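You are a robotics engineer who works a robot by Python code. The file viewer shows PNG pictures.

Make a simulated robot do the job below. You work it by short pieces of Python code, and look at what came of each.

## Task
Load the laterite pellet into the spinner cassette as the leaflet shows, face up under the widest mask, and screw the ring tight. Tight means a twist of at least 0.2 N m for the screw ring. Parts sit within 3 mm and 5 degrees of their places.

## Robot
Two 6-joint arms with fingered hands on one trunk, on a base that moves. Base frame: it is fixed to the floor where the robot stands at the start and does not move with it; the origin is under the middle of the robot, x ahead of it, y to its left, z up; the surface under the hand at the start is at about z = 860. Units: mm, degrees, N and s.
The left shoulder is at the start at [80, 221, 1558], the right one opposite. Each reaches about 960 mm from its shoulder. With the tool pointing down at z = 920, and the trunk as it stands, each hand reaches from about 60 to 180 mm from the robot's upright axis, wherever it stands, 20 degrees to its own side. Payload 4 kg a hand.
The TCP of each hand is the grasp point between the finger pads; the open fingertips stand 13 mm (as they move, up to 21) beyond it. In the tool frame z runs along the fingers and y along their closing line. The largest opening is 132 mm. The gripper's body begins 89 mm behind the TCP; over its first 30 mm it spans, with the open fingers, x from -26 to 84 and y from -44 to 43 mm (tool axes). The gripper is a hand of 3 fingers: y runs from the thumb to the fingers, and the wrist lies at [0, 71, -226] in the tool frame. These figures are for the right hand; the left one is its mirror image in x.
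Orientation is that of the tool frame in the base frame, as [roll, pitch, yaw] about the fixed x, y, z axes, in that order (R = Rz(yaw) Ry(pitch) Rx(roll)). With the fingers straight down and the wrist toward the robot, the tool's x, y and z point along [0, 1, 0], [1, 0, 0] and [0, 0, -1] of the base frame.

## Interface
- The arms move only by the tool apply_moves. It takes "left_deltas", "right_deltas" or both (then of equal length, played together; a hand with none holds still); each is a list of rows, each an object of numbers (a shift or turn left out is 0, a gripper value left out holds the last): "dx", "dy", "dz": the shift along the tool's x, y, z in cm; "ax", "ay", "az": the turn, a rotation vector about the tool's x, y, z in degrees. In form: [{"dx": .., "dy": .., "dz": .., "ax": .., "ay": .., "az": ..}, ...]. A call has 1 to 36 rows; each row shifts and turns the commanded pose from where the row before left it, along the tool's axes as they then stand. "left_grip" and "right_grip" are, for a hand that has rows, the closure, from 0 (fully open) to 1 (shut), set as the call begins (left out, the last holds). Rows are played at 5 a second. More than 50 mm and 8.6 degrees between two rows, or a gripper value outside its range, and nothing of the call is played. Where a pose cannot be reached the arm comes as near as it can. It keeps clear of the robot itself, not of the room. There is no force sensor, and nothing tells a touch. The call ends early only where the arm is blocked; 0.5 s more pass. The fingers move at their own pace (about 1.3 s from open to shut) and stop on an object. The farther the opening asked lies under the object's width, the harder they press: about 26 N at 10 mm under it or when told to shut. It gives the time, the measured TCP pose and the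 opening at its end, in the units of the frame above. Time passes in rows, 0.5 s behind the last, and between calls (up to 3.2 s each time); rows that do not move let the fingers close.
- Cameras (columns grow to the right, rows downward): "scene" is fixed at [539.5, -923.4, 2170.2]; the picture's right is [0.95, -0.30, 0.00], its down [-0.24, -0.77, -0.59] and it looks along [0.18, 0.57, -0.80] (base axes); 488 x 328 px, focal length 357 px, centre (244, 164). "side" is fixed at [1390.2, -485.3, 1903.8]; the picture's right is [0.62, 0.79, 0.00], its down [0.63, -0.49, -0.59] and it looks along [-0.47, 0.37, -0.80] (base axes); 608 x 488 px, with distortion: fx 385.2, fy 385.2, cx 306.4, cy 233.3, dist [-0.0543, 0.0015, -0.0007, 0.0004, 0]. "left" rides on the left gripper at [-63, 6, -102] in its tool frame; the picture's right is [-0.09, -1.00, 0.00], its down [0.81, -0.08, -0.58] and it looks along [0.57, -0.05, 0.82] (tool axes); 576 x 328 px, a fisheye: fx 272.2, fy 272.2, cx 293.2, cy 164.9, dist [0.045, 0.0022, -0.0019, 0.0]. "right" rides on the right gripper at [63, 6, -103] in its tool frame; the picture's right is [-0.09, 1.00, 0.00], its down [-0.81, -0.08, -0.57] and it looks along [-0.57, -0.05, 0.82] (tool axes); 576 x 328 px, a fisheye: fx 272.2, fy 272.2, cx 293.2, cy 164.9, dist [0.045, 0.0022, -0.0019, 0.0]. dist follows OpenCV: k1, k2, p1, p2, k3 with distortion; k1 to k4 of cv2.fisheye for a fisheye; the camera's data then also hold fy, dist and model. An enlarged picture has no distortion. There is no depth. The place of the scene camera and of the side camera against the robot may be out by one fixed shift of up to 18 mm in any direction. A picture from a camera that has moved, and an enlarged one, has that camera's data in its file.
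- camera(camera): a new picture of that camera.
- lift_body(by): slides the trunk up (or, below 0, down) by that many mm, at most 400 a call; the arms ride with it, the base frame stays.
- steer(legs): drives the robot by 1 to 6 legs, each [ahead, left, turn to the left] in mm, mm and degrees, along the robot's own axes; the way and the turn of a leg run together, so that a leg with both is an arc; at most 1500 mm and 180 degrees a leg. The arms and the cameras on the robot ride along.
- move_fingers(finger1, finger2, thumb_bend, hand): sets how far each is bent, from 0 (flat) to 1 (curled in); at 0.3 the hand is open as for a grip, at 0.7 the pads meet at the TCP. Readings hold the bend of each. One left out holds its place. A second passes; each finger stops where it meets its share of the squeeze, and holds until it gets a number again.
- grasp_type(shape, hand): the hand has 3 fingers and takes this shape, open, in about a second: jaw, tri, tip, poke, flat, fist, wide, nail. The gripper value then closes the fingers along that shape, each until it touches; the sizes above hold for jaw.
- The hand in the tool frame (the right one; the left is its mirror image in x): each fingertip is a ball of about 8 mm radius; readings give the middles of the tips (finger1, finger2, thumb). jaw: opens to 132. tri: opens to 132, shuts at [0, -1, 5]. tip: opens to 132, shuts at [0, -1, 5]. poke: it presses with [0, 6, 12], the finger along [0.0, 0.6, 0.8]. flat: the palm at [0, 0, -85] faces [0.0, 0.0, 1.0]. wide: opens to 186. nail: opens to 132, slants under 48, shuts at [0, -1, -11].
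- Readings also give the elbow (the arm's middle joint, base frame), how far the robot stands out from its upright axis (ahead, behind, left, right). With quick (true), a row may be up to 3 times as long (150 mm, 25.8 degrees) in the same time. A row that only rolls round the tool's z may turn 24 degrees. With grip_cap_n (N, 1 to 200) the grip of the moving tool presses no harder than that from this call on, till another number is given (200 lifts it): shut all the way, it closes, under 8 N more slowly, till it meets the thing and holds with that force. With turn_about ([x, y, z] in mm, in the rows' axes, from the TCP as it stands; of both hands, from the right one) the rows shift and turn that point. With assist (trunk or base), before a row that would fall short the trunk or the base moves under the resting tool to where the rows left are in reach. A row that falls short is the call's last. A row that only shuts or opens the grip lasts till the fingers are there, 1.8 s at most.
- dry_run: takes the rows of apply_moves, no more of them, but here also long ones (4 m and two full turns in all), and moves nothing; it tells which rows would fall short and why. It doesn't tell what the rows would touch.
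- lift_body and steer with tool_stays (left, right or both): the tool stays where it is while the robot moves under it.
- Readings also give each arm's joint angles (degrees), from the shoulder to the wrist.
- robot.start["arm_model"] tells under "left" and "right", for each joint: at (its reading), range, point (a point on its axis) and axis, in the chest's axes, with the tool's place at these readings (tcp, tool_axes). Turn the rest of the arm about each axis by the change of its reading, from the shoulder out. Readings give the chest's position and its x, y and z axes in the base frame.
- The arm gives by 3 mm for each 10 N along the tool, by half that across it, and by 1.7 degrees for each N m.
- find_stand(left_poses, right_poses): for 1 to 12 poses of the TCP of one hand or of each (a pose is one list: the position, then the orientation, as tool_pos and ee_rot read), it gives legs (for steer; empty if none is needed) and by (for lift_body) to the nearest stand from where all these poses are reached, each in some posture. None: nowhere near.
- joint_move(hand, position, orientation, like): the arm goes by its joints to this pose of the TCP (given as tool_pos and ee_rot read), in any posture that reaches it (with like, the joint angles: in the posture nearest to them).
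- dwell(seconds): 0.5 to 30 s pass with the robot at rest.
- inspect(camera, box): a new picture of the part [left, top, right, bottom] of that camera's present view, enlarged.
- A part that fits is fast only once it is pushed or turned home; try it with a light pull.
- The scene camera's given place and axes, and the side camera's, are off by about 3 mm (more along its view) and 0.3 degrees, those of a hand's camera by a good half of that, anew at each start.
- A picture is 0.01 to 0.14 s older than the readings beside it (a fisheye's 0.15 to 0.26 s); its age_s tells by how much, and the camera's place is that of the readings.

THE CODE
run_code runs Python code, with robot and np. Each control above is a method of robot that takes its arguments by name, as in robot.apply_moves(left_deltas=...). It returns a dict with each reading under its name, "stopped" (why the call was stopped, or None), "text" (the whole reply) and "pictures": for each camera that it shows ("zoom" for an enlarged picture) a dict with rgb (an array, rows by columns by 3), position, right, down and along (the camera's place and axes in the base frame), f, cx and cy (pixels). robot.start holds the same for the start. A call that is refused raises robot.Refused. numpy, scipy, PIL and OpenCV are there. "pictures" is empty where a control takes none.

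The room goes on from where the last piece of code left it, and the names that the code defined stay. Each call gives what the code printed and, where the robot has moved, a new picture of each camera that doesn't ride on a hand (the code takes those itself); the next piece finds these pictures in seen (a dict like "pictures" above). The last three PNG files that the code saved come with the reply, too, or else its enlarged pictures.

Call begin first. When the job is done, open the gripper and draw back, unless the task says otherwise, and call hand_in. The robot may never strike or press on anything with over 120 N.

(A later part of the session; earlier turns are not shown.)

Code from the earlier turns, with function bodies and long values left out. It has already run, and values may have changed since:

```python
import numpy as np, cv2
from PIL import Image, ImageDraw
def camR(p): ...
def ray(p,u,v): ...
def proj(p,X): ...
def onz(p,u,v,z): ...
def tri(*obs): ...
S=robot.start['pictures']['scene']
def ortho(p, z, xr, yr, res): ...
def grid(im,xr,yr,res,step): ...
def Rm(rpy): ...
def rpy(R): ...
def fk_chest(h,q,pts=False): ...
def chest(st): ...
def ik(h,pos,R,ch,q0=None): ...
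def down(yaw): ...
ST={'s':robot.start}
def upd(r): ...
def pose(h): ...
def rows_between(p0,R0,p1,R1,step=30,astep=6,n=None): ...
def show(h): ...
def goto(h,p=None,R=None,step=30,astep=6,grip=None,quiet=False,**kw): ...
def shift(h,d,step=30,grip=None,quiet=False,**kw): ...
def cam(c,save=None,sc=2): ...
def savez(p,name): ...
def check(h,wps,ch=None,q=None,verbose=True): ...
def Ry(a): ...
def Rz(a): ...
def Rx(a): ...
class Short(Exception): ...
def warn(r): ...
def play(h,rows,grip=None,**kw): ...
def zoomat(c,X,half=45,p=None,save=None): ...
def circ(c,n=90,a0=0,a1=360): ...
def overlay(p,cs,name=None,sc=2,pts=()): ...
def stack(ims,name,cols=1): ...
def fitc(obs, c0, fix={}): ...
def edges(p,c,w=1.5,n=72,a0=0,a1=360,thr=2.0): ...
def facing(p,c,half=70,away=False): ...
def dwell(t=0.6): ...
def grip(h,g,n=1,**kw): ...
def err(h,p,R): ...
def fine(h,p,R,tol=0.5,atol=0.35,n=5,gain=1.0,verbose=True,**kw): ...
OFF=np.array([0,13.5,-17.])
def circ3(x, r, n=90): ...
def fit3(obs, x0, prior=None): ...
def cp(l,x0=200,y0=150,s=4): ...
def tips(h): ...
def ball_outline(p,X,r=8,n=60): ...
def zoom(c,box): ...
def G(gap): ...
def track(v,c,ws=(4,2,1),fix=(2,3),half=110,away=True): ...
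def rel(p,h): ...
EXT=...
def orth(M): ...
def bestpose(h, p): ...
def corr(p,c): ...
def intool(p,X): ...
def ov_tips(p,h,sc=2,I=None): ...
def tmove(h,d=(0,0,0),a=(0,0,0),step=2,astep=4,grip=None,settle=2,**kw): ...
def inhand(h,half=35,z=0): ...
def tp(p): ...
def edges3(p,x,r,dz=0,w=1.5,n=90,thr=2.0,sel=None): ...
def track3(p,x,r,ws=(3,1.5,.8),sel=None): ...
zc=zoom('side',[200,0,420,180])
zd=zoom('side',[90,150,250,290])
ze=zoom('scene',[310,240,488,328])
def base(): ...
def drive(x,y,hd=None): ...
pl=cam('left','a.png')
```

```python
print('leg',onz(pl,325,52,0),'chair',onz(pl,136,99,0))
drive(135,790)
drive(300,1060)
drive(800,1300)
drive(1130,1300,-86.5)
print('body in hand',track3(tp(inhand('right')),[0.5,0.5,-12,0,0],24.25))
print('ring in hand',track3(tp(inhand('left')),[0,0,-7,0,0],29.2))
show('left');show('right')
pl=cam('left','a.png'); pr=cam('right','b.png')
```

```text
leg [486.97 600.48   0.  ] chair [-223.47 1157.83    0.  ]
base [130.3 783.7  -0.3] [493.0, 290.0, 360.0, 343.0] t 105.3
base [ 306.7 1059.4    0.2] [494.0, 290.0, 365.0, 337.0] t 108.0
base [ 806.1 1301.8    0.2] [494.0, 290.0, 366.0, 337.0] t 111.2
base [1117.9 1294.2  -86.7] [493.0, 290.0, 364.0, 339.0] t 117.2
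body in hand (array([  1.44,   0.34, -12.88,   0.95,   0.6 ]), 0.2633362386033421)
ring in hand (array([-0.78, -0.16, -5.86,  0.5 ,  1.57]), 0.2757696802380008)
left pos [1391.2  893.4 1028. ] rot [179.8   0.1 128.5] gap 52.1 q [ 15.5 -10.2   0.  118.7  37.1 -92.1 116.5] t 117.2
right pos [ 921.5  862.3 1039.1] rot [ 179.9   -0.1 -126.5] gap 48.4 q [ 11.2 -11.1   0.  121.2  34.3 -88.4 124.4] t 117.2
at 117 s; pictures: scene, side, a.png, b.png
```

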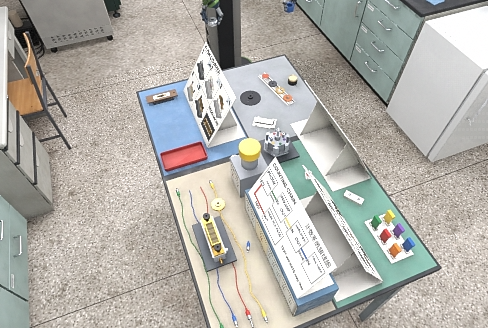

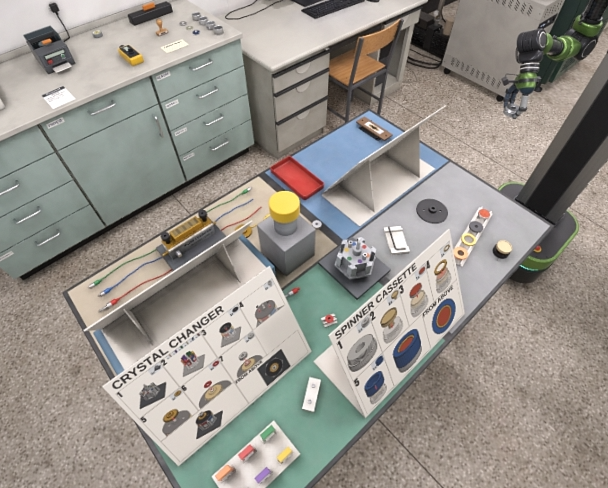

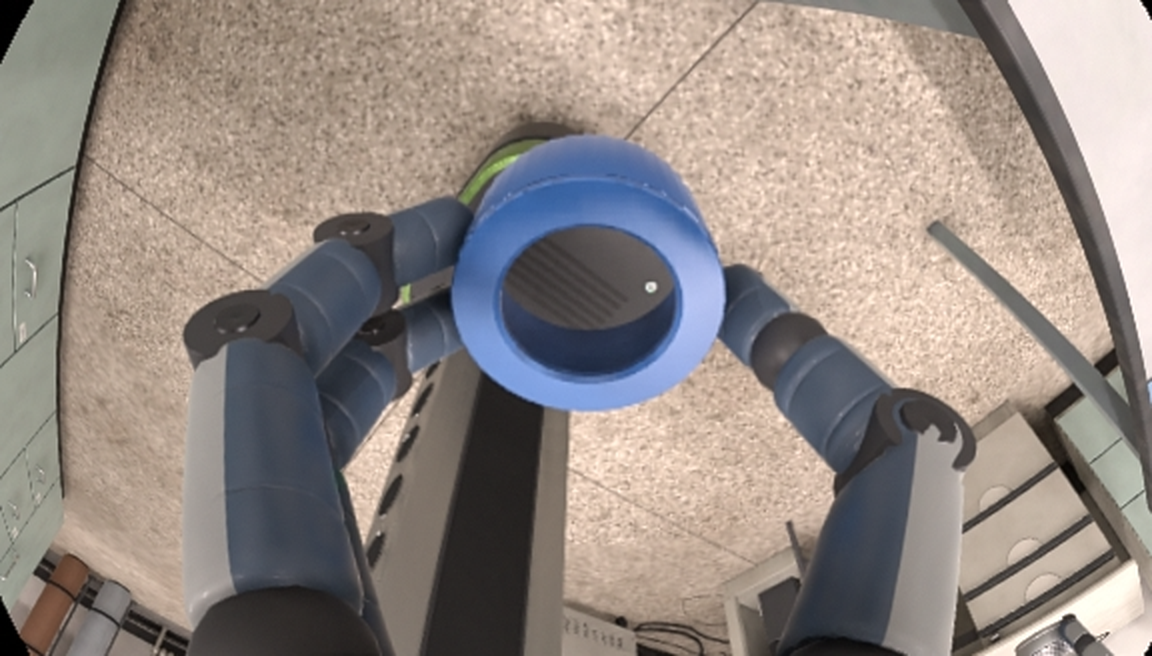

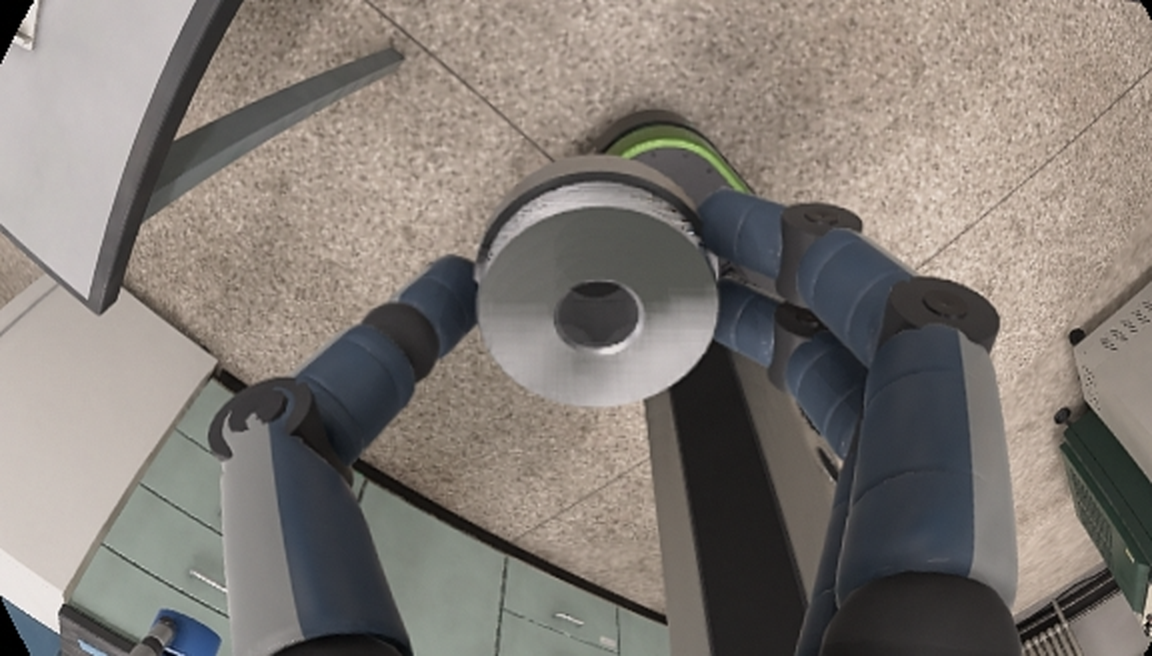

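```python
print('corner',onz(pr,50,156,860),'edge pt',onz(pr,110,5,860),'leg',onz(pr,200,27,0))
drive(1160,1040)
show('left');show('right')
pl=cam('left','a.png'); pr=cam('right','b.png')
```

```text
corner [1285.83  691.1   860.  ] edge pt [1016.28  676.7   860.  ] leg [1233.72  642.55    0.  ]
base [1163.7 1035.3  -86.2] [489.0, 290.0, 364.0, 339.0] t 119.4
left pos [1438.1  640.7 1029.5] rot [179.8   0.2 128.8] gap 52.1 q [ 15.5 -10.4   0.  118.9  37.2 -92.1 116.4] t 119.4
right pos [ 968.8  607.2 1039.5] rot [ 180.    -0.2 -126.1] gap 48.4 q [ 11.3 -11.3   0.  121.4  34.3 -88.5 124.4] t 119.4
at 119 s; pictures: scene, side, a.png, b.png
```

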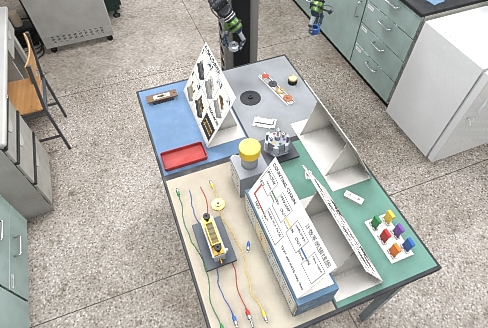

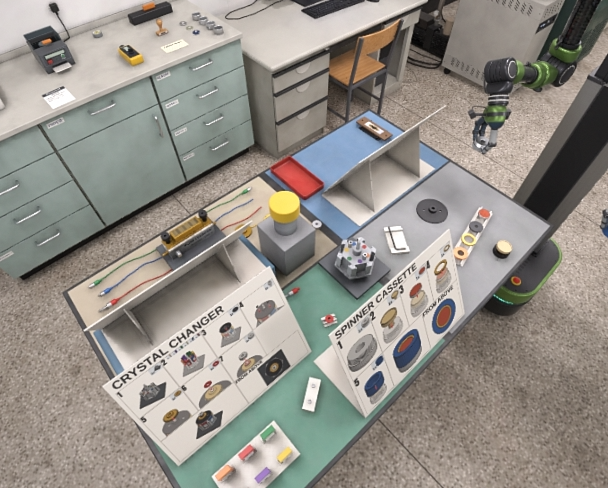

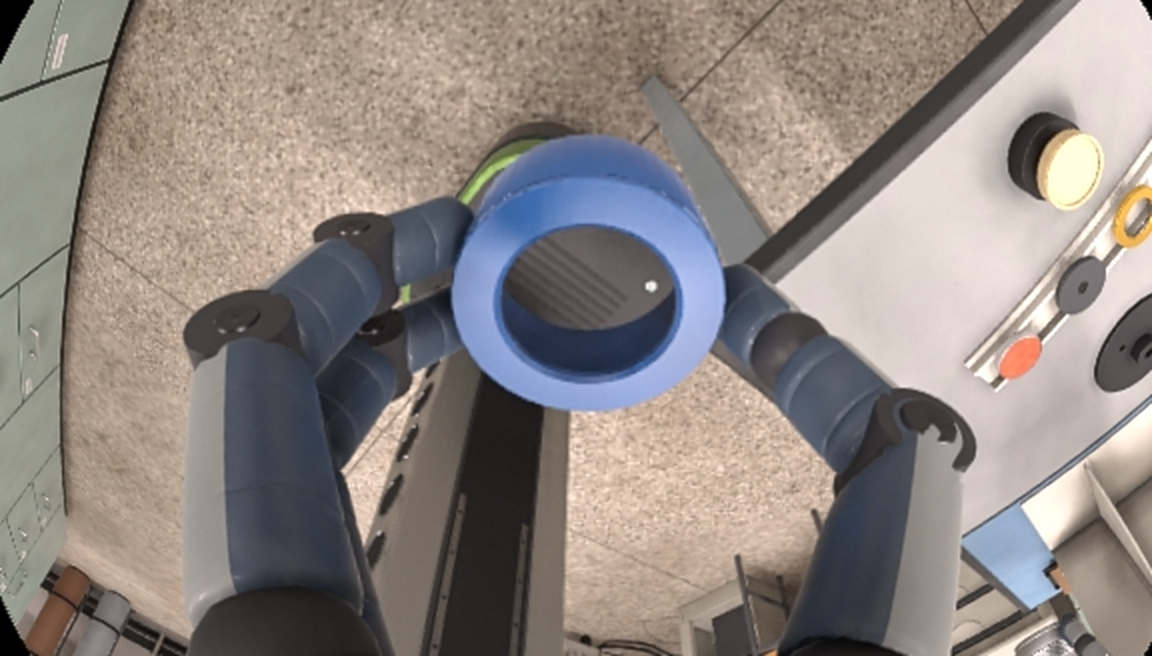

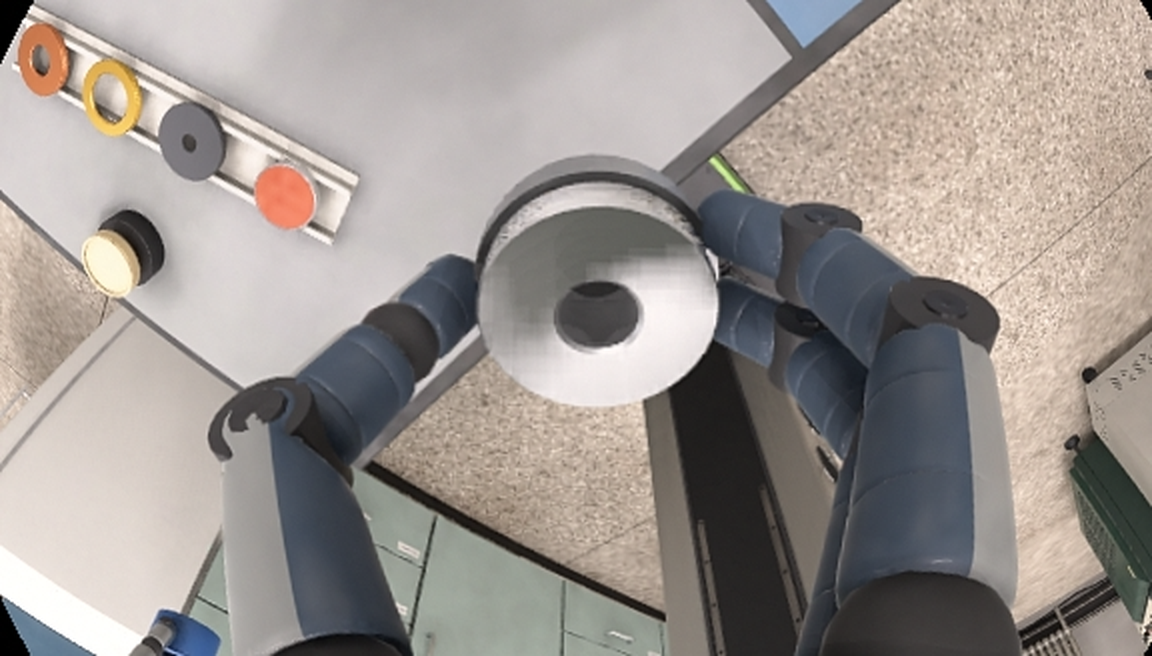

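```python
P={}
for n,a,b in [('pellet',(1021,358),(285,197)),('dark',(1083,286),(189,143)),('yellow',(1137,216),(112,97)),('plunger',(1073,169),(109,263))]:
    X,e=tri((pl,a[0]/2,a[1]/2),(pr,b[0]/2,b[1]/2)); P[n]=X; print(n,X,e)
print('rail end',onz(pr,179,88,865),onz(pr,166,122,865))
HD=-86.2
def dn(rel): return down(rel+HD)
check('right',[([1100,590,1000],dn(-40)),([1190,585,930],dn(-25)),([1190,585,875],dn(-25))])
ch=chest(ST['s'])
for n in ['plunger','pellet','yellow']:
  for h,ys in (('right',[-60,-40,-20,0,20]),('left',[240,220,200,180,160])):
    print(n,h,[(y,round(ik(h,np.r_[P[n][:2],880],dn(y),ch,ST['s'][h+'_joint angles'])[1],0)) for y in ys])
```

```text
pellet [1113.1   520.93  880.05] [1.38 1.38]
dark [1131.98  453.82  877.77] [1.85 1.85]
yellow [1148.85  390.4   875.27] [2.3 2.3]
plunger [1242.3   443.78  891.37] [1.74 1.74]
rail end [1080.49  545.94  865.  ] [1126.78  559.74  865.  ]
right [1100.  590. 1000.] q [-12.  -7.   0. 111.  25. -72. 141.] maxerr 0.0
right [1190.  585.  930.] q [-23.  -0.   0.  91.  29. -63. 131.] maxerr 0.0
right [1190.  585.  875.] q [-23.   1.   0.  80.  32. -54. 126.] maxerr 0.0
plunger right [(-60, np.float64(1.0)), (-40, np.float64(0.0)), (-20, np.float64(0.0)), (0, np.float64(0.0)), (20, np.float64(14.0))]
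plunger left [(240, np.float64(0.0)), (220, np.float64(0.0)), (200, np.float64(0.0)), (180, np.float64(0.0)), (160, np.float64(1.0))]
pellet right [(-60, np.float64(0.0)), (-40, np.float64(0.0)), (-20, np.float64(0.0)), (0, np.float64(0.0)), (20, np.float64(0.0))]
pellet left [(240, np.float64(39.0)), (220, np.float64(0.0)), (200, np.float64(0.0)), (180, np.float64(0.0)), (160, np.float64(0.0))]
yellow right [(-60, np.float64(0.0)), (-40, np.float64(0.0)), (-20, np.float64(0.0)), (0, np.float64(13.0)), (20, np.float64(29.0))]
yellow left [(240, np.float64(5.0)), (220, np.float64(10.0)), (200, np.float64(20.0)), (180, np.float64(34.0)), (160, np.float64(50.0))]
at 119 s; pictures: none, as the robot has not moved
```

```python
goto('right',[1100,595,1000],dn(-35),step=20)
Rb=dn(-25)@Rx(-1.0)
goto('right',[1195,595,930],Rb,step=15)
goto('right',[1195,595,878],Rb,step=8); dwell()
v=inhand('right',45); print(v['tool'][0],track3(tp(v),[1.2,0.5,-12.8,1,0],24.25)); savez(v,'a.png')
z=zoom('side',[470,190,560,262]); savez(z,'b.png')
```

```text
right pos [1101.4  592.7  998.3] rot [-179.9    0.3 -121.3] gap 48.2 q [-12.2  -8.1   0.  111.7  27.2 -73.9 136.7] t 122.1
right pos [1194.5  594.   930.8] rot [ 178.6    0.  -111.1] gap 48.2 q [-25.5  -1.6   0.   94.   26.4 -63.3 134.6] t 124.1
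right pos [1193.6  597.4  877.9] rot [ 179.2   -0.3 -111.2] gap 48.2 q [-25.6  -1.    0.   84.2  29.2 -54.6 129.4] t 126.0
[1193.7   597.46  877.56] (array([  0.96,   0.14, -12.07,   0.78,   0.32]), 0.20452334010419262)
at 127 s; pictures: scene, side, a.png, b.png
```

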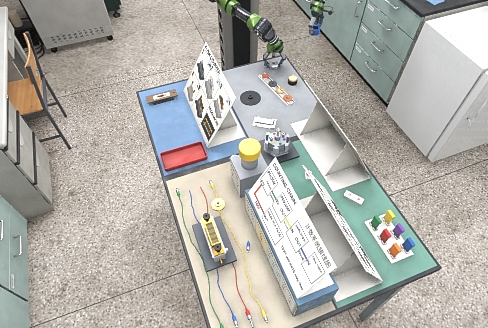

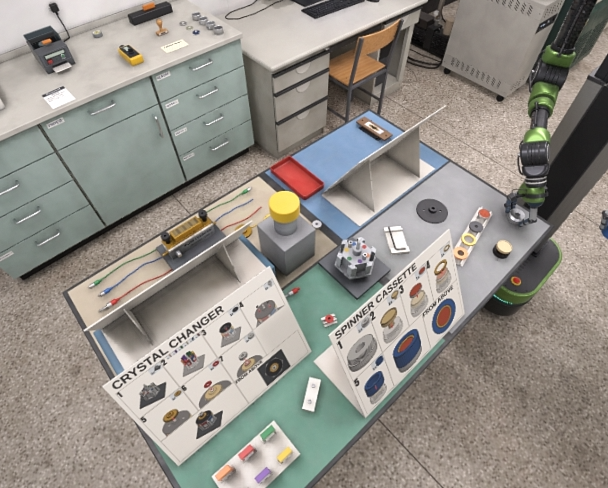

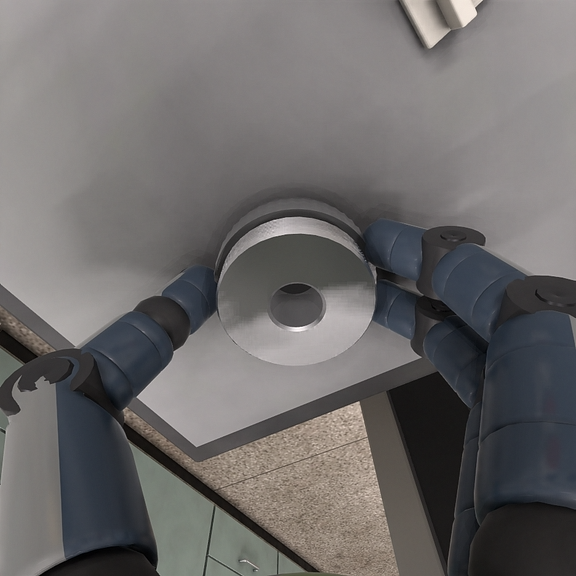

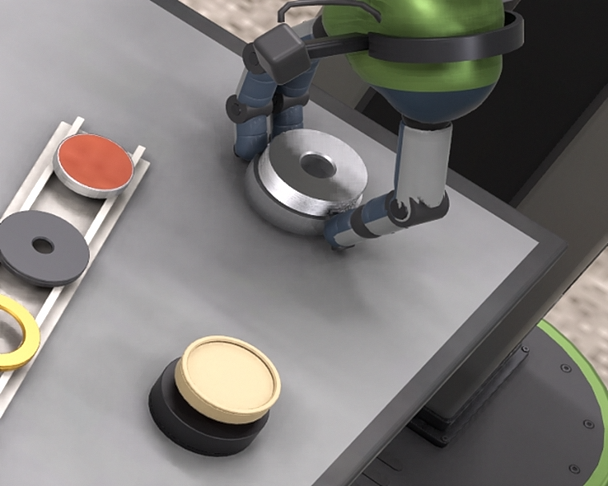

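```python
tmove('right',[0,0,4.5],step=1); show('right')
grip('right',G(76)); dwell()
tmove('right',[0,0,-45],step=8); show('right')
v=zoomat('right',[1194,597,880],40); body,e=track(v,[1194,597,885.8,24.25],ws=(6,3,1)); print(body,e)
overlay(v,[body],'a.png',sc=1)
goto('right',[1150,560,990],dn(-30),step=20)
```

```text
right pos [1193.8  596.4  874.8] rot [ 179.2   -0.3 -111.2] gap 48.5 q [-25.6  -0.8   0.   83.5  29.4 -54.1 129. ] t 128.0
right gap 73.7 bend [0.49, 0.49, 0.46] tips [[11.9, 42.7, 5.0], [-12.0, 42.6, 4.9], [-0.1, -49.1, 3.5]]
right pos [1193.2  597.6  917.1] rot [ 179.1   -0.3 -111.2] gap 75.9 q [-25.5  -2.1   0.   92.1  27.2 -60.6 133.1] t 132.1
[1194.41  598.25  885.8    24.25] 0.2549123687196385
right pos [1151.1  557.4  989.4] rot [ 179.9    0.3 -116.2] gap 75.9 q [-17.3  -0.2   0.  102.   27.4 -72.3 135.9] t 133.6
at 134 s; pictures: scene, side, a.png
```

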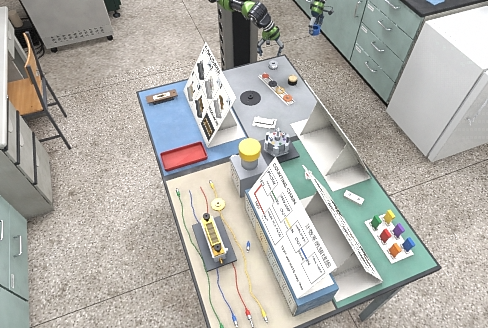

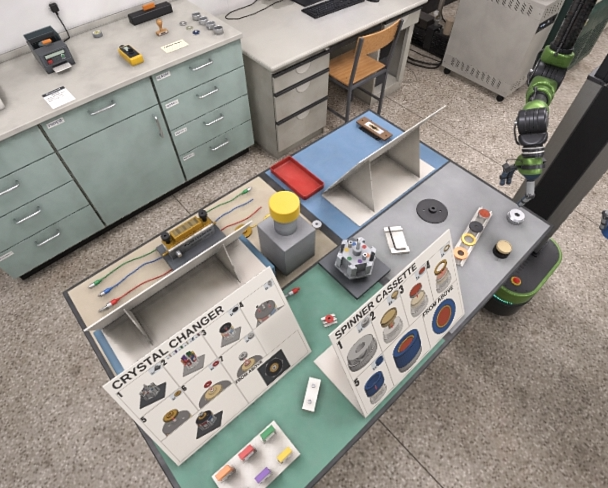

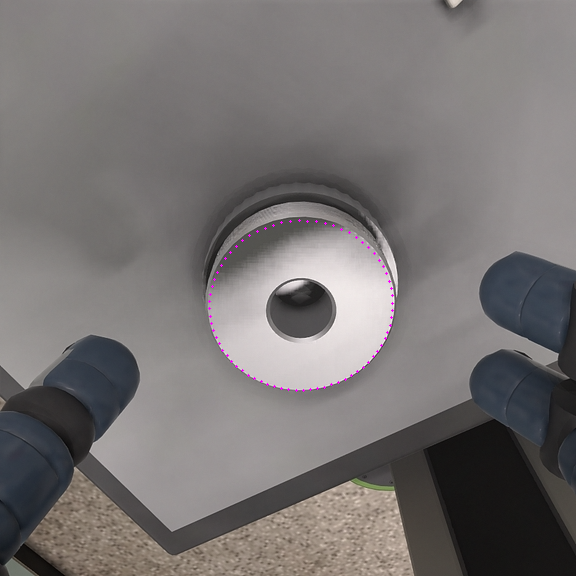

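```python
PARKR=([760,760,1040],dn(-60))
check('right',[([1000,660,1030],dn(-30)),PARKR])
check('left',[([1250,620,1000],dn(205)),([1040,610,950],dn(190)),([1040,610,886],dn(190))])
goto('right',[1000,660,1030],dn(-30))
goto('right',*PARKR)
goto('left',[1250,620,1000],dn(205),step=20)
goto('left',[1040,610,950],dn(190),step=20)
goto('left',[1040,610,891],dn(190),step=10); dwell()
v=inhand('left',45); print(v['tool'][0],track3(tp(v),[-0.5,0,-6,0,1],29.2)); savez(v,'a.png')
z=zoom('side',[430,160,520,232]); savez(z,'b.png')
```

```text
right [1000.  660. 1030.] q [  7. -18.   0. 125.  36. -89. 118.] maxerr 0.0
right [ 760.  760. 1040.] q [  65.  -17.    0.  126.   42. -108.   99.] maxerr 0.0
left [1250.  620. 1000.] q [-18.  -7.   0. 111.  29. -76. 133.] maxerr 0.0
left [1040.  610.  950.] q [-43.  11.   0.  82.  26. -62. 137.] maxerr 0.0
left [1040.  610.  886.] q [-43.  12.   0.  69.  30. -51. 130.] maxerr 0.0
right pos [1001.   660.9 1028.7] rot [-179.7   -0.2 -116.4] gap 76.0 q [  7.2 -19.4   0.  126.2  36.7 -88.6 117.9] t 135.6
right pos [ 759.   758.5 1042.6] rot [-180.    -0.1 -146.2] gap 76.0 q [  65.3  -16.9    0.   126.5   42.4 -108.1   98.9] t 138.0
left pos [1249.9  619.5  998.1] rot [-179.9   -0.1  118.9] gap 52.3 q [-17.6  -7.8   0.  111.2  29.4 -75.7 132.5] t 140.6
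left pos [1037.6  610.8  954.4] rot [179.7   0.1 103.7] gap 52.3 q [-43.4  10.1   0.   83.5  25.5 -62.3 137.7] t 143.3
left pos [1042.6  609.6  888.2] rot [-179.6    0.1  103.6] gap 52.3 q [-42.8  10.9   0.   71.5  29.7 -52.1 130.5] t 145.3
[1042.59  610.5   888.19] (array([-1.08, -0.13, -5.98,  0.85,  1.56]), 0.22098226360462161)
at 146 s; pictures: scene, side, a.png, b.png
```

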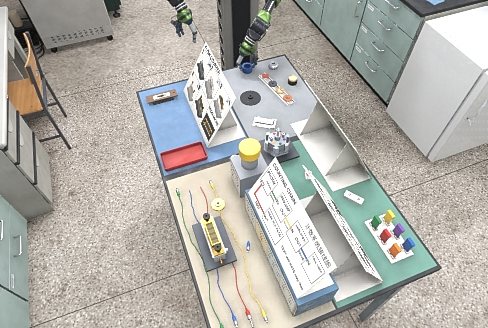

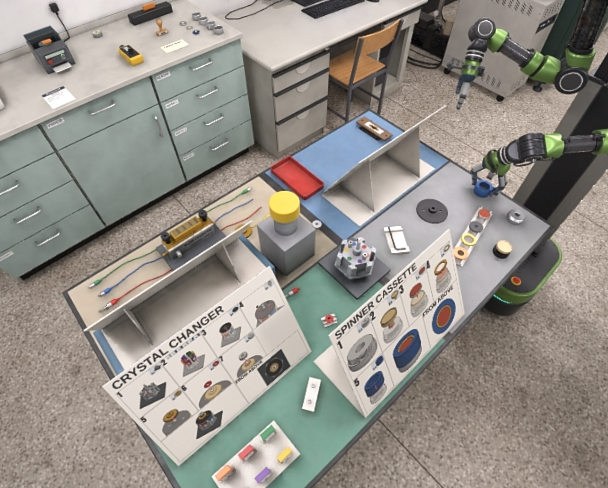

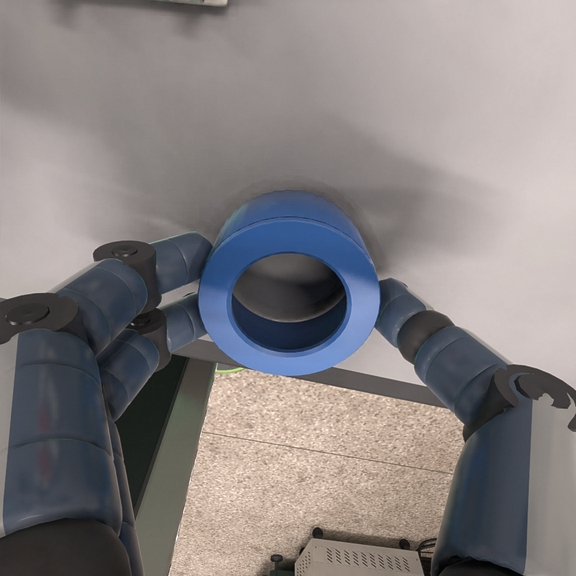

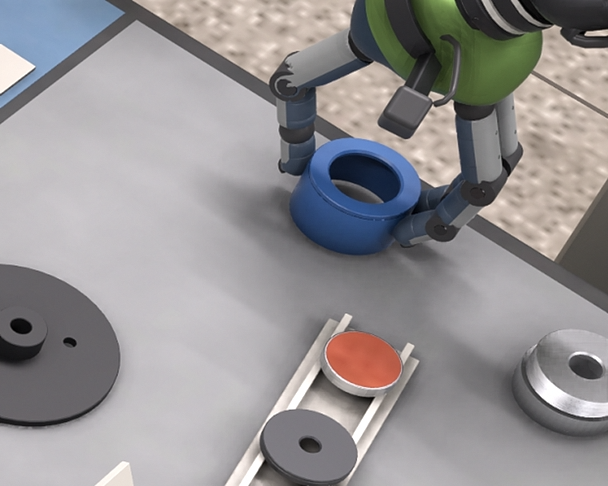

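```python
tmove('left',[0,0,3.5],step=1); show('left')
grip('left',G(85)); dwell()
tmove('left',[0,0,-50],step=8)
v=zoomat('left',[1042,610,885],45); ring,e=track(v,[1042,610,892,29.2],ws=(5,3,1)); print('ring',ring,e)
goto('left',[1115,525,940],dn(195),step=20); dwell()
PV=[zoomat('left',P['pellet'],32)]
goto('left',[1140,480,925],dn(215),step=20); dwell()
PV.append(zoomat('left',P['pellet'],32))
goto('left',[1240,445,950],dn(200),step=20); dwell()
QV=[zoomat('left',P['plunger']-[0,0,8],35)]
goto('left',[1275,420,925],dn(235),step=20); dwell()
QV.append(zoomat('left',P['plunger']-[0,0,8],35))
stack([v['rgb'] for v in PV+QV],'a.png',2)
```

```text
left pos [1040.4  610.4  884.8] rot [-179.6    0.1  103.6] gap 52.3 q [-42.9  11.3   0.   70.4  29.9 -51.4 130.2] t 147.1
left gap 84.7 bend [0.44, 0.44, 0.44] tips [[-11.6, 50.1, 5.0], [12.4, 49.9, 4.7], [-0.1, -52.4, 3.9]]
ring [1039.48  610.19  892.     29.2 ] 0.42614882671657034
left pos [1115.4  525.2  937.3] rot [-180.    -0.2  108.8] gap 84.7 q [-29.8  14.3   0.   75.3  31.  -62.7 127. ] t 152.7
left pos [1143.   479.4  926.3] rot [179.7   0.  129.2] gap 84.7 q [-27.3  17.5   0.   68.8  21.9 -51.9 144.4] t 154.6
left pos [1238.8  446.4  949.8] rot [-180.     0.   113.7] gap 84.7 q [-13.8  19.7   0.   69.6  35.1 -68.4 116.6] t 156.8
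left pos [1274.7  419.4  927. ] rot [-179.8   -0.3  148.7] gap 84.7 q [-12.8  19.3   0.   66.3  19.3 -49.2 149.9] t 159.1
at 160 s; pictures: scene, side, a.png
```

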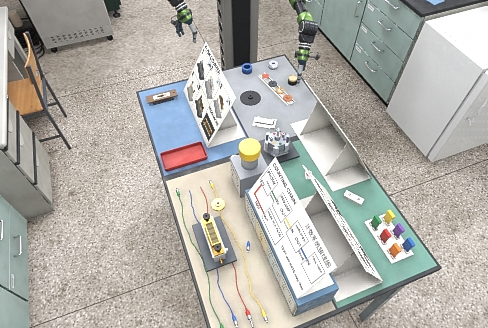

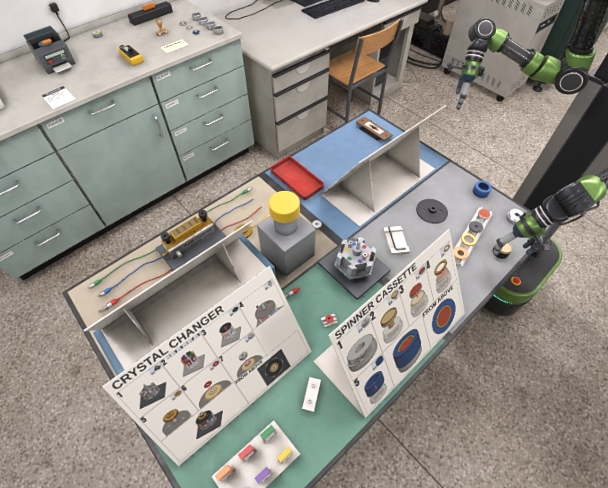

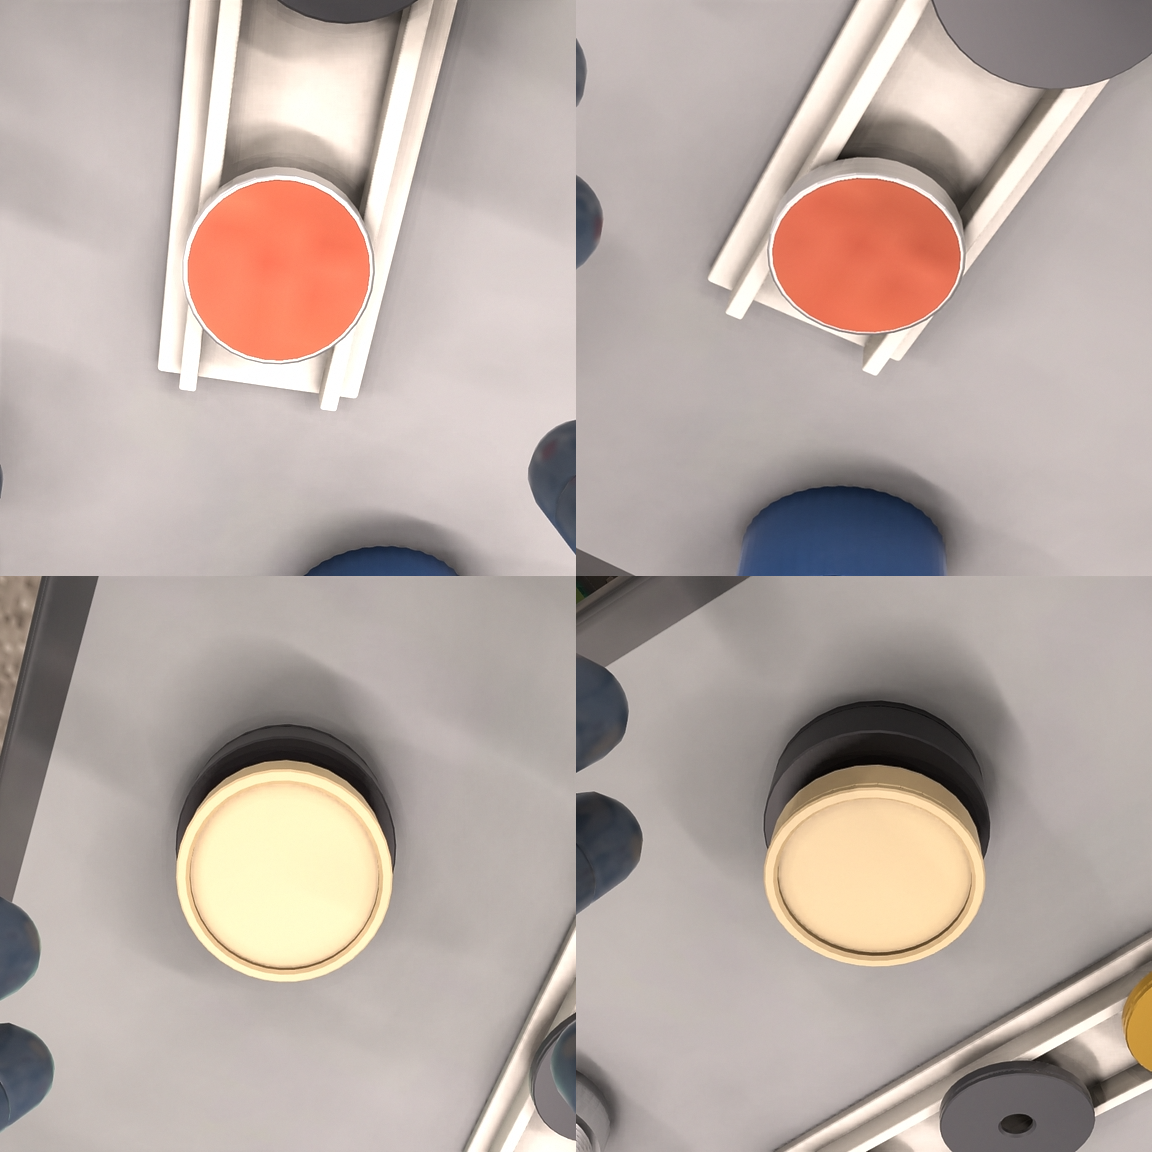

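```python
def multi(Vs,pts,c0,its=2,w=0.7,half=180,away=True):
    c,e=fitc(list(zip(Vs,pts)),c0); print(' init',c,e)
    for i in range(its):
        c,e=fitc([(v,edges(v,c,w,**facing(v,c,half,away))) for v in Vs],c)
    print(' fit',c,round(e,2),[fitc([(v,edges(v,c,w,**facing(v,c,half,away)))],c,{2:c[2],3:c[3]})[0][:2] for v in Vs]); return c
pel_in=multi(PV,[[(187,270),(370,270),(278,361),(278,181)],[(773-576,252),(961-576,257),(866-576,332),(862-576,178)]],[1113,521,880,19])
print('pellet outer',fitc(list(zip(PV,[[(183,270),(374,270),(278,364)],[(768-576,252),(965-576,257),(866-576,335)]])),pel_in,{0:pel_in[0],1:pel_in[1],2:pel_in[2]}))
print('pellet bottom',fitc(list(zip(PV,[[(280,167)],[(860-576,157)]])),pel_in-[0,0,5,0],{0:pel_in[0],1:pel_in[1],3:20}))
print('rail top',tri((PV[0],188,390),(PV[1],735-576,318)),tri((PV[0],329,409),(PV[1],870-576,374)),'plate',tri((PV[0],159,370),(PV[1],708-576,278)))
plu=multi(QV,[[(176,870-576),(392,875-576),(284,981-576)],[(764-576,878-576),(985-576,880-576),(875-576,966-576)]],[1242,444,891,22.5],half=100)
print('plunger recess',fitc(list(zip(QV,[[(190,872-576),(379,874-576),(284,969-576),(286,781-576)],[(777-576,875-576),(972-576,876-576),(875-576,953-576),(877-576,798-576)]])),plu,{0:plu[0],1:plu[1],2:plu[2]}))
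print('plunger head bottom',fitc(list(zip(QV,[[(288,760-576)],[(877-576,764-576)]])),plu-[0,0,5,0],{0:plu[0],1:plu[1],3:plu[3]}))
print('stand top',fitc(list(zip(QV,[[(288,736-576),(396,860-576),(176,850-576)],[(877-576,730-576),(764-576,835-576),(990-576,838-576)]])),plu-[0,0,15,-3],{0:plu[0],1:plu[1]}))
print('stand bottom',fitc(list(zip(QV,[[(288,724-576)],[(877-576,701-576)]])),plu-[0,0,30,-3],{0:plu[0],1:plu[1],3:26}))
```

```text
init [1115.67  517.77  876.35   19.13] 0.17754317772138667
 fit [1115.98  517.55  876.65   19.09] 0.27 [array([1115.77,  517.3 ]), array([1116.17,  517.78])]
pellet outer (array([1115.98,  517.55,  876.65,   20.  ]), 0.29510707541641185)
pellet bottom (array([1115.98,  517.55,  870.07,   20.  ]), 0.005273450552352922)
rail top (array([1122.85,  553.04,  870.49]), array([0.37, 0.37])) (array([1090.49,  543.54,  871.36]), array([0.4, 0.4])) plate (array([1130.1 ,  556.67,  858.97]), array([0.39, 0.39]))
 init [1245.41  440.58  895.95   22.91] 0.25741453896212596
 fit [1245.23  440.89  895.24   23.11] 0.26 [array([1245.23,  441.23]), array([1245.2 ,  440.58])]
plunger recess (array([1245.23,  440.89,  895.24,   20.2 ]), 0.4270389043836143)
plunger head bottom (array([1245.23,  440.89,  886.19,   23.11]), 0.5570836119845234)
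stand top (array([1245.23,  440.89,  876.07,   25.74]), 0.3606143991098326)
stand bottom (array([1245.23,  440.89,  861.66,   26.  ]), 0.5065004602519142)
at 160 s; pictures: none, as the robot has not moved
```

```python
def sidepose(h,T,az,dist,elev=0):
    # camera at T+dist*(cos az, sin az) raised by elev deg, hand above the camera
    a=np.radians(az); e=np.radians(elev)
    u=np.array([np.cos(a)*np.cos(e),np.sin(a)*np.cos(e),np.sin(e)]); al=-u
    dw=np.array([0,0,1.])-al*al[2]; dw/=np.linalg.norm(dw); rt=np.cross(dw,al)
    t,Rc=EXT[h]; R=orth(np.stack([rt,dw,al],1)@Rc.T); C=np.array(T)+u*dist
    return C-R@t,R
ch=chest(ST['s'])
for az in [-60,-40,-20,0,20,40,60,80]:
    p,R=sidepose('left',[1245,441,885],az,210,5)
    q,e=ik('left',p,R,ch,ST['s']['left_joint angles']); print(az,p,q.round(0),round(e,1))
for az in [-20,0,20,40,60,80,100]:
    p,R=sidepose('left',[1194,598,885],az,230,5)
    q,e=ik('left',p,R,ch,ST['s']['left_joint angles']); print(az,p,q.round(0),round(e,1))
```

```text
-60 [1289.92  362.96  885.61] [ -0.  48.   0.  12.  58. -75. 108.] 145.1
-40 [1313.9   383.03  885.61] [  5.  45.   0.  12.  66. -67. 113.] 100.7
-20 [1329.57  410.09  885.61] [  8.  41.   0.  12.  75. -59. 116.] 49.8
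0 [1335.05  440.88  885.61] [ 11.  30.   0.  25.  82. -50. 124.] 0.0
20 [1329.66  471.69  885.61] [  8.   7.   0.  61.  75. -33. 148.] 0.0
40 [1314.05  498.79  885.61] [ -1.  -5.   0.  73.  64.  -8. 172.] 8.7
60 [1290.13  518.92  885.61] [-19. -10.   0.  79. 108.  29. 143.] 0.0
80 [1260.75  529.66  885.61] [-37.  -5.   0.  75. 110.  63. 159.] 0.0
-20 [1297.3   560.28  887.35] [  9.  13.   0.  52.  69. -69. 131.] 0.0
0 [1303.97  597.88  887.35] [ 12.  -4.   0.  74.  71. -55. 142.] 0.0
20 [1297.38  635.5   887.35] [  9. -19.   0.  87.  74. -34. 149.] 0.0
40 [1278.32  668.6   887.35] [-13. -29.   0.  93. 101.   5. 140.] 0.0
60 [1249.09  693.18  887.35] [-55. -28.   0.  93. 107.  59. 163.] 0.0
80 [1213.21  706.28  887.35] [-72. -17.   0.  86. 120.  92. 172.] 5.5
100 [1175.02  706.32  887.35] [-71.  -4.   0.  80. 128. 110. 172.] 41.1
at 160 s; pictures: none, as the robot has not moved
```

```python
SP=sidepose('left',[1245,441,885],8,225,3)
check('left',[([1360,470,960],dn(230)),([1380,470,950],SP[1]),SP])
goto('left',[1360,470,960],dn(230))
goto('left',[1380,470,950],SP[1])
goto('left',*SP,step=15); dwell()
v=zoomat('left',[1245,441,880],22); sv=v
I=overlay(v,[plu,[plu[0],plu[1],860,26]],'a.png')
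cam('left','b.png')
```

```text
left [1360.  470.  960.] q [ -3.  10.   0.  84.  26. -64. 137.] maxerr 0.0
left [1380.  470.  950.] q [ 17.  12.   0.  65.  68. -56. 151.] maxerr 0.0
left [1348.99  455.49  883.25] q [ 13.  20.   0.  40.  82. -47. 132.] maxerr 0.0
left pos [1362.2  468.6  957.6] rot [-179.7    0.   144.1] gap 84.7 q [ -1.9   9.8   0.   84.4  26.6 -63.  136.7] t 161.1
left pos [1379.7  472.7  949.1] rot [-173.2  -51.3  179.3] gap 84.7 q [ 17.4  11.1   0.   66.2  67.8 -56.1 151.1] t 164.2
left pos [1347.2  455.2  885.1] rot [-173.6  -51.4  179.7] gap 84.7 q [ 12.8  18.5   0.   43.3  80.3 -47.4 134.1] t 165.8
at 166 s; pictures: scene, side, a.png, b.png
```

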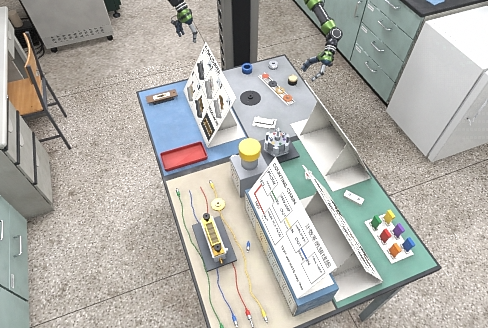

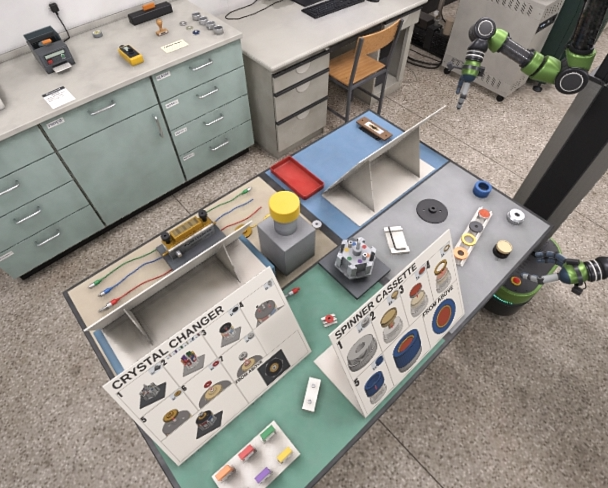

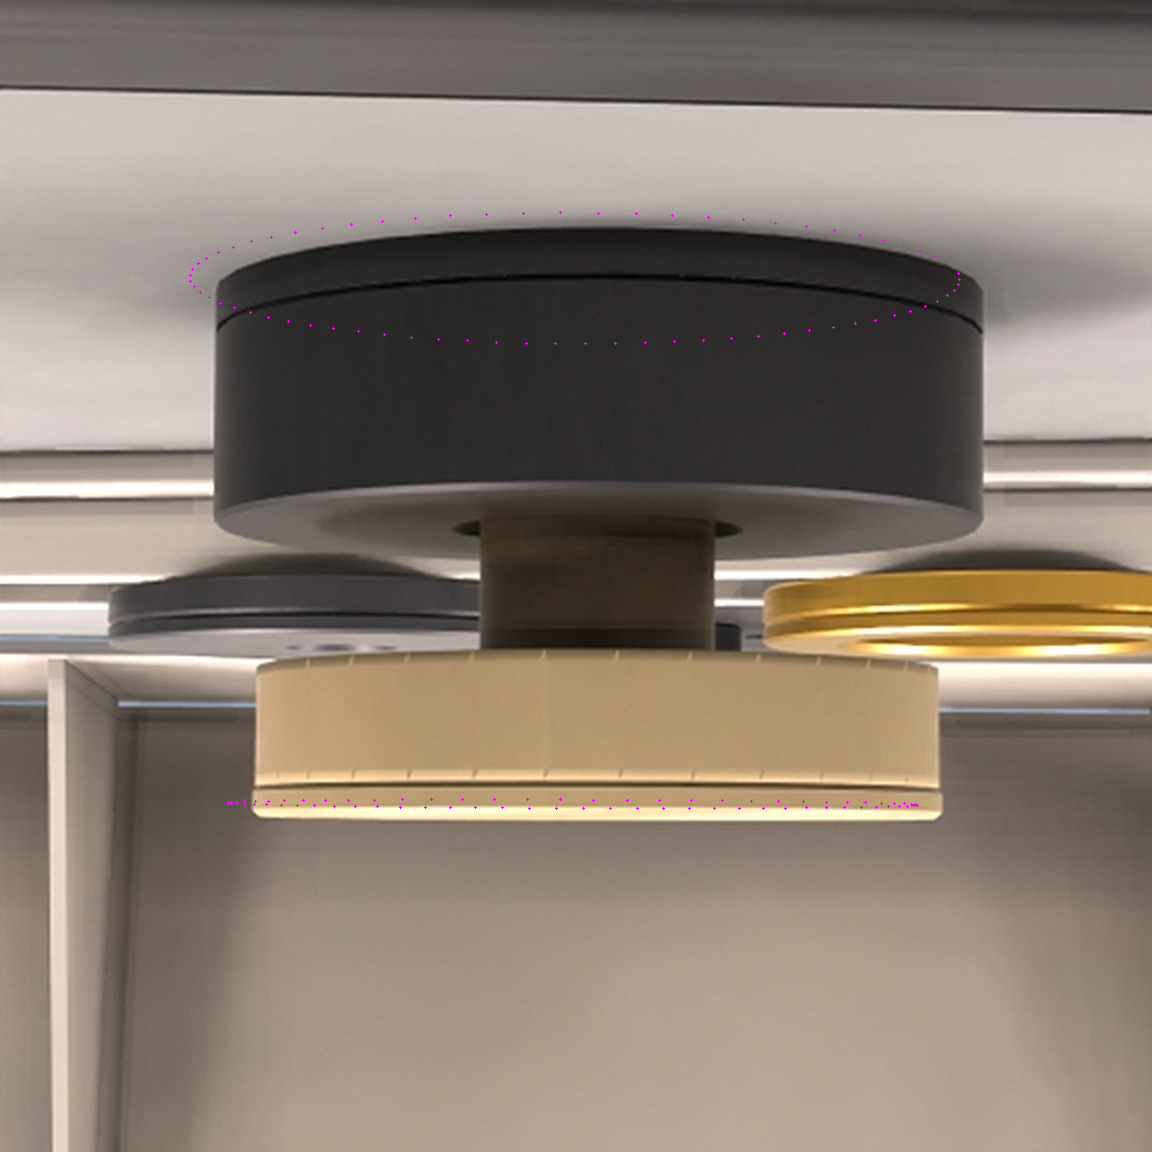

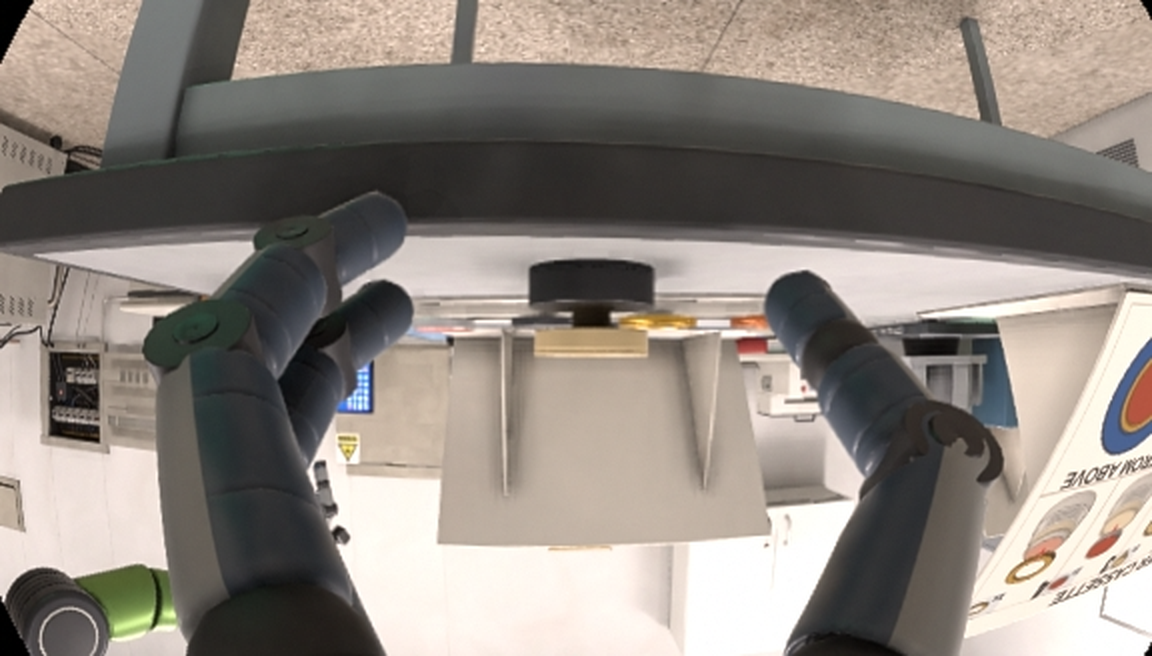

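```python
SB=sidepose('left',[1194,598,895],8,260,2)
check('left',[([1370,540,900],SB[1]),SB])
goto('left',[1370,540,900],SB[1],step=20); goto('left',*SB,step=15); dwell()
def sideview(T=(1194,598,888),half=28,save=None):
    v=zoomat('left',T,half)
    if save: Image.fromarray(v['rgb'][::-1,::-1]).resize((1152,1152),Image.LANCZOS).save(save)
    return v
s0=sideview(save='a.png')
Rg=dn(-30)@Rx(-1.0)
check('right',[([1000,660,1030],dn(-30)),([1180,500,980],dn(-30)),([1245,441,930],Rg),([1245,441,895],Rg)])
goto('right',[1000,660,1030],dn(-30)); goto('right',[1180,500,980],dn(-30)); grip('right',G(66))
goto('right',[1245,441,925],Rg,step=15); dwell()
plu=np.array([1245.2,440.9,895.6,23.1])
v=zoomat('right',plu[:3],35); c,e=track(v,plu); print(c,e,intool(v,c)); ov_tips(v,'right',I=overlay(v,[c])).save('b.png')
```

```text
left [1370.  540.  900.] q [ 20.   4.   0.  65.  74. -56. 142.] maxerr 0.0
left [1332.58  617.36  892.64] q [ 19.  -9.   0.  78.  74. -56. 141.] maxerr 0.0
left pos [1370.3  537.   900.9] rot [-172.7  -52.5  179.2] gap 84.7 q [ 20.4   3.8   0.   65.8  73.8 -56.2 141.4] t 168.1
left pos [1332.9  621.   890.4] rot [-173.   -52.7  179. ] gap 84.7 q [ 20.3  -9.2   0.   77.4  74.7 -56.3 140. ] t 169.8
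right [1000.  660. 1030.] q [  7. -18.   0. 125.  36. -89. 119.] maxerr 0.0
right [1180.  500.  980.] q [-18.  10.   0.  88.  28. -68. 135.] maxerr 0.0
right [1245.  441.  930.] q [-22.  26.   0.  57.  29. -54. 131.] maxerr 0.0
right [1245.  441.  895.] q [-22.  28.   0.  47.  32. -47. 126.] maxerr 0.0
right pos [ 994.5  661.  1033.7] rot [ 179.9    0.3 -116.1] gap 76.0 q [  8.2 -18.7   0.  126.5  36.6 -90.7 118. ] t 172.8
right pos [1184.9  502.4  978.9] rot [-180.     0.2 -116.1] gap 76.0 q [-18.8   9.3   0.   89.   27.2 -68.4 135.4] t 175.0
right gap 66.2 bend [0.5, 0.5, 0.49] tips [[11.6, 40.7, 5.5], [-12.2, 40.6, 5.6], [0.4, -42.9, 3.7]]
right pos [1245.4  437.8  928.1] rot [ 178.8    0.  -116.1] gap 66.8 q [-22.3  25.5   0.   57.3  28.4 -53.9 131.2] t 178.0
[1244.62  436.74  895.6    23.1 ] 0.5339086966217703 [ 0.68 -1.04 31.15]
at 179 s; pictures: scene, side, a.png, b.png
```

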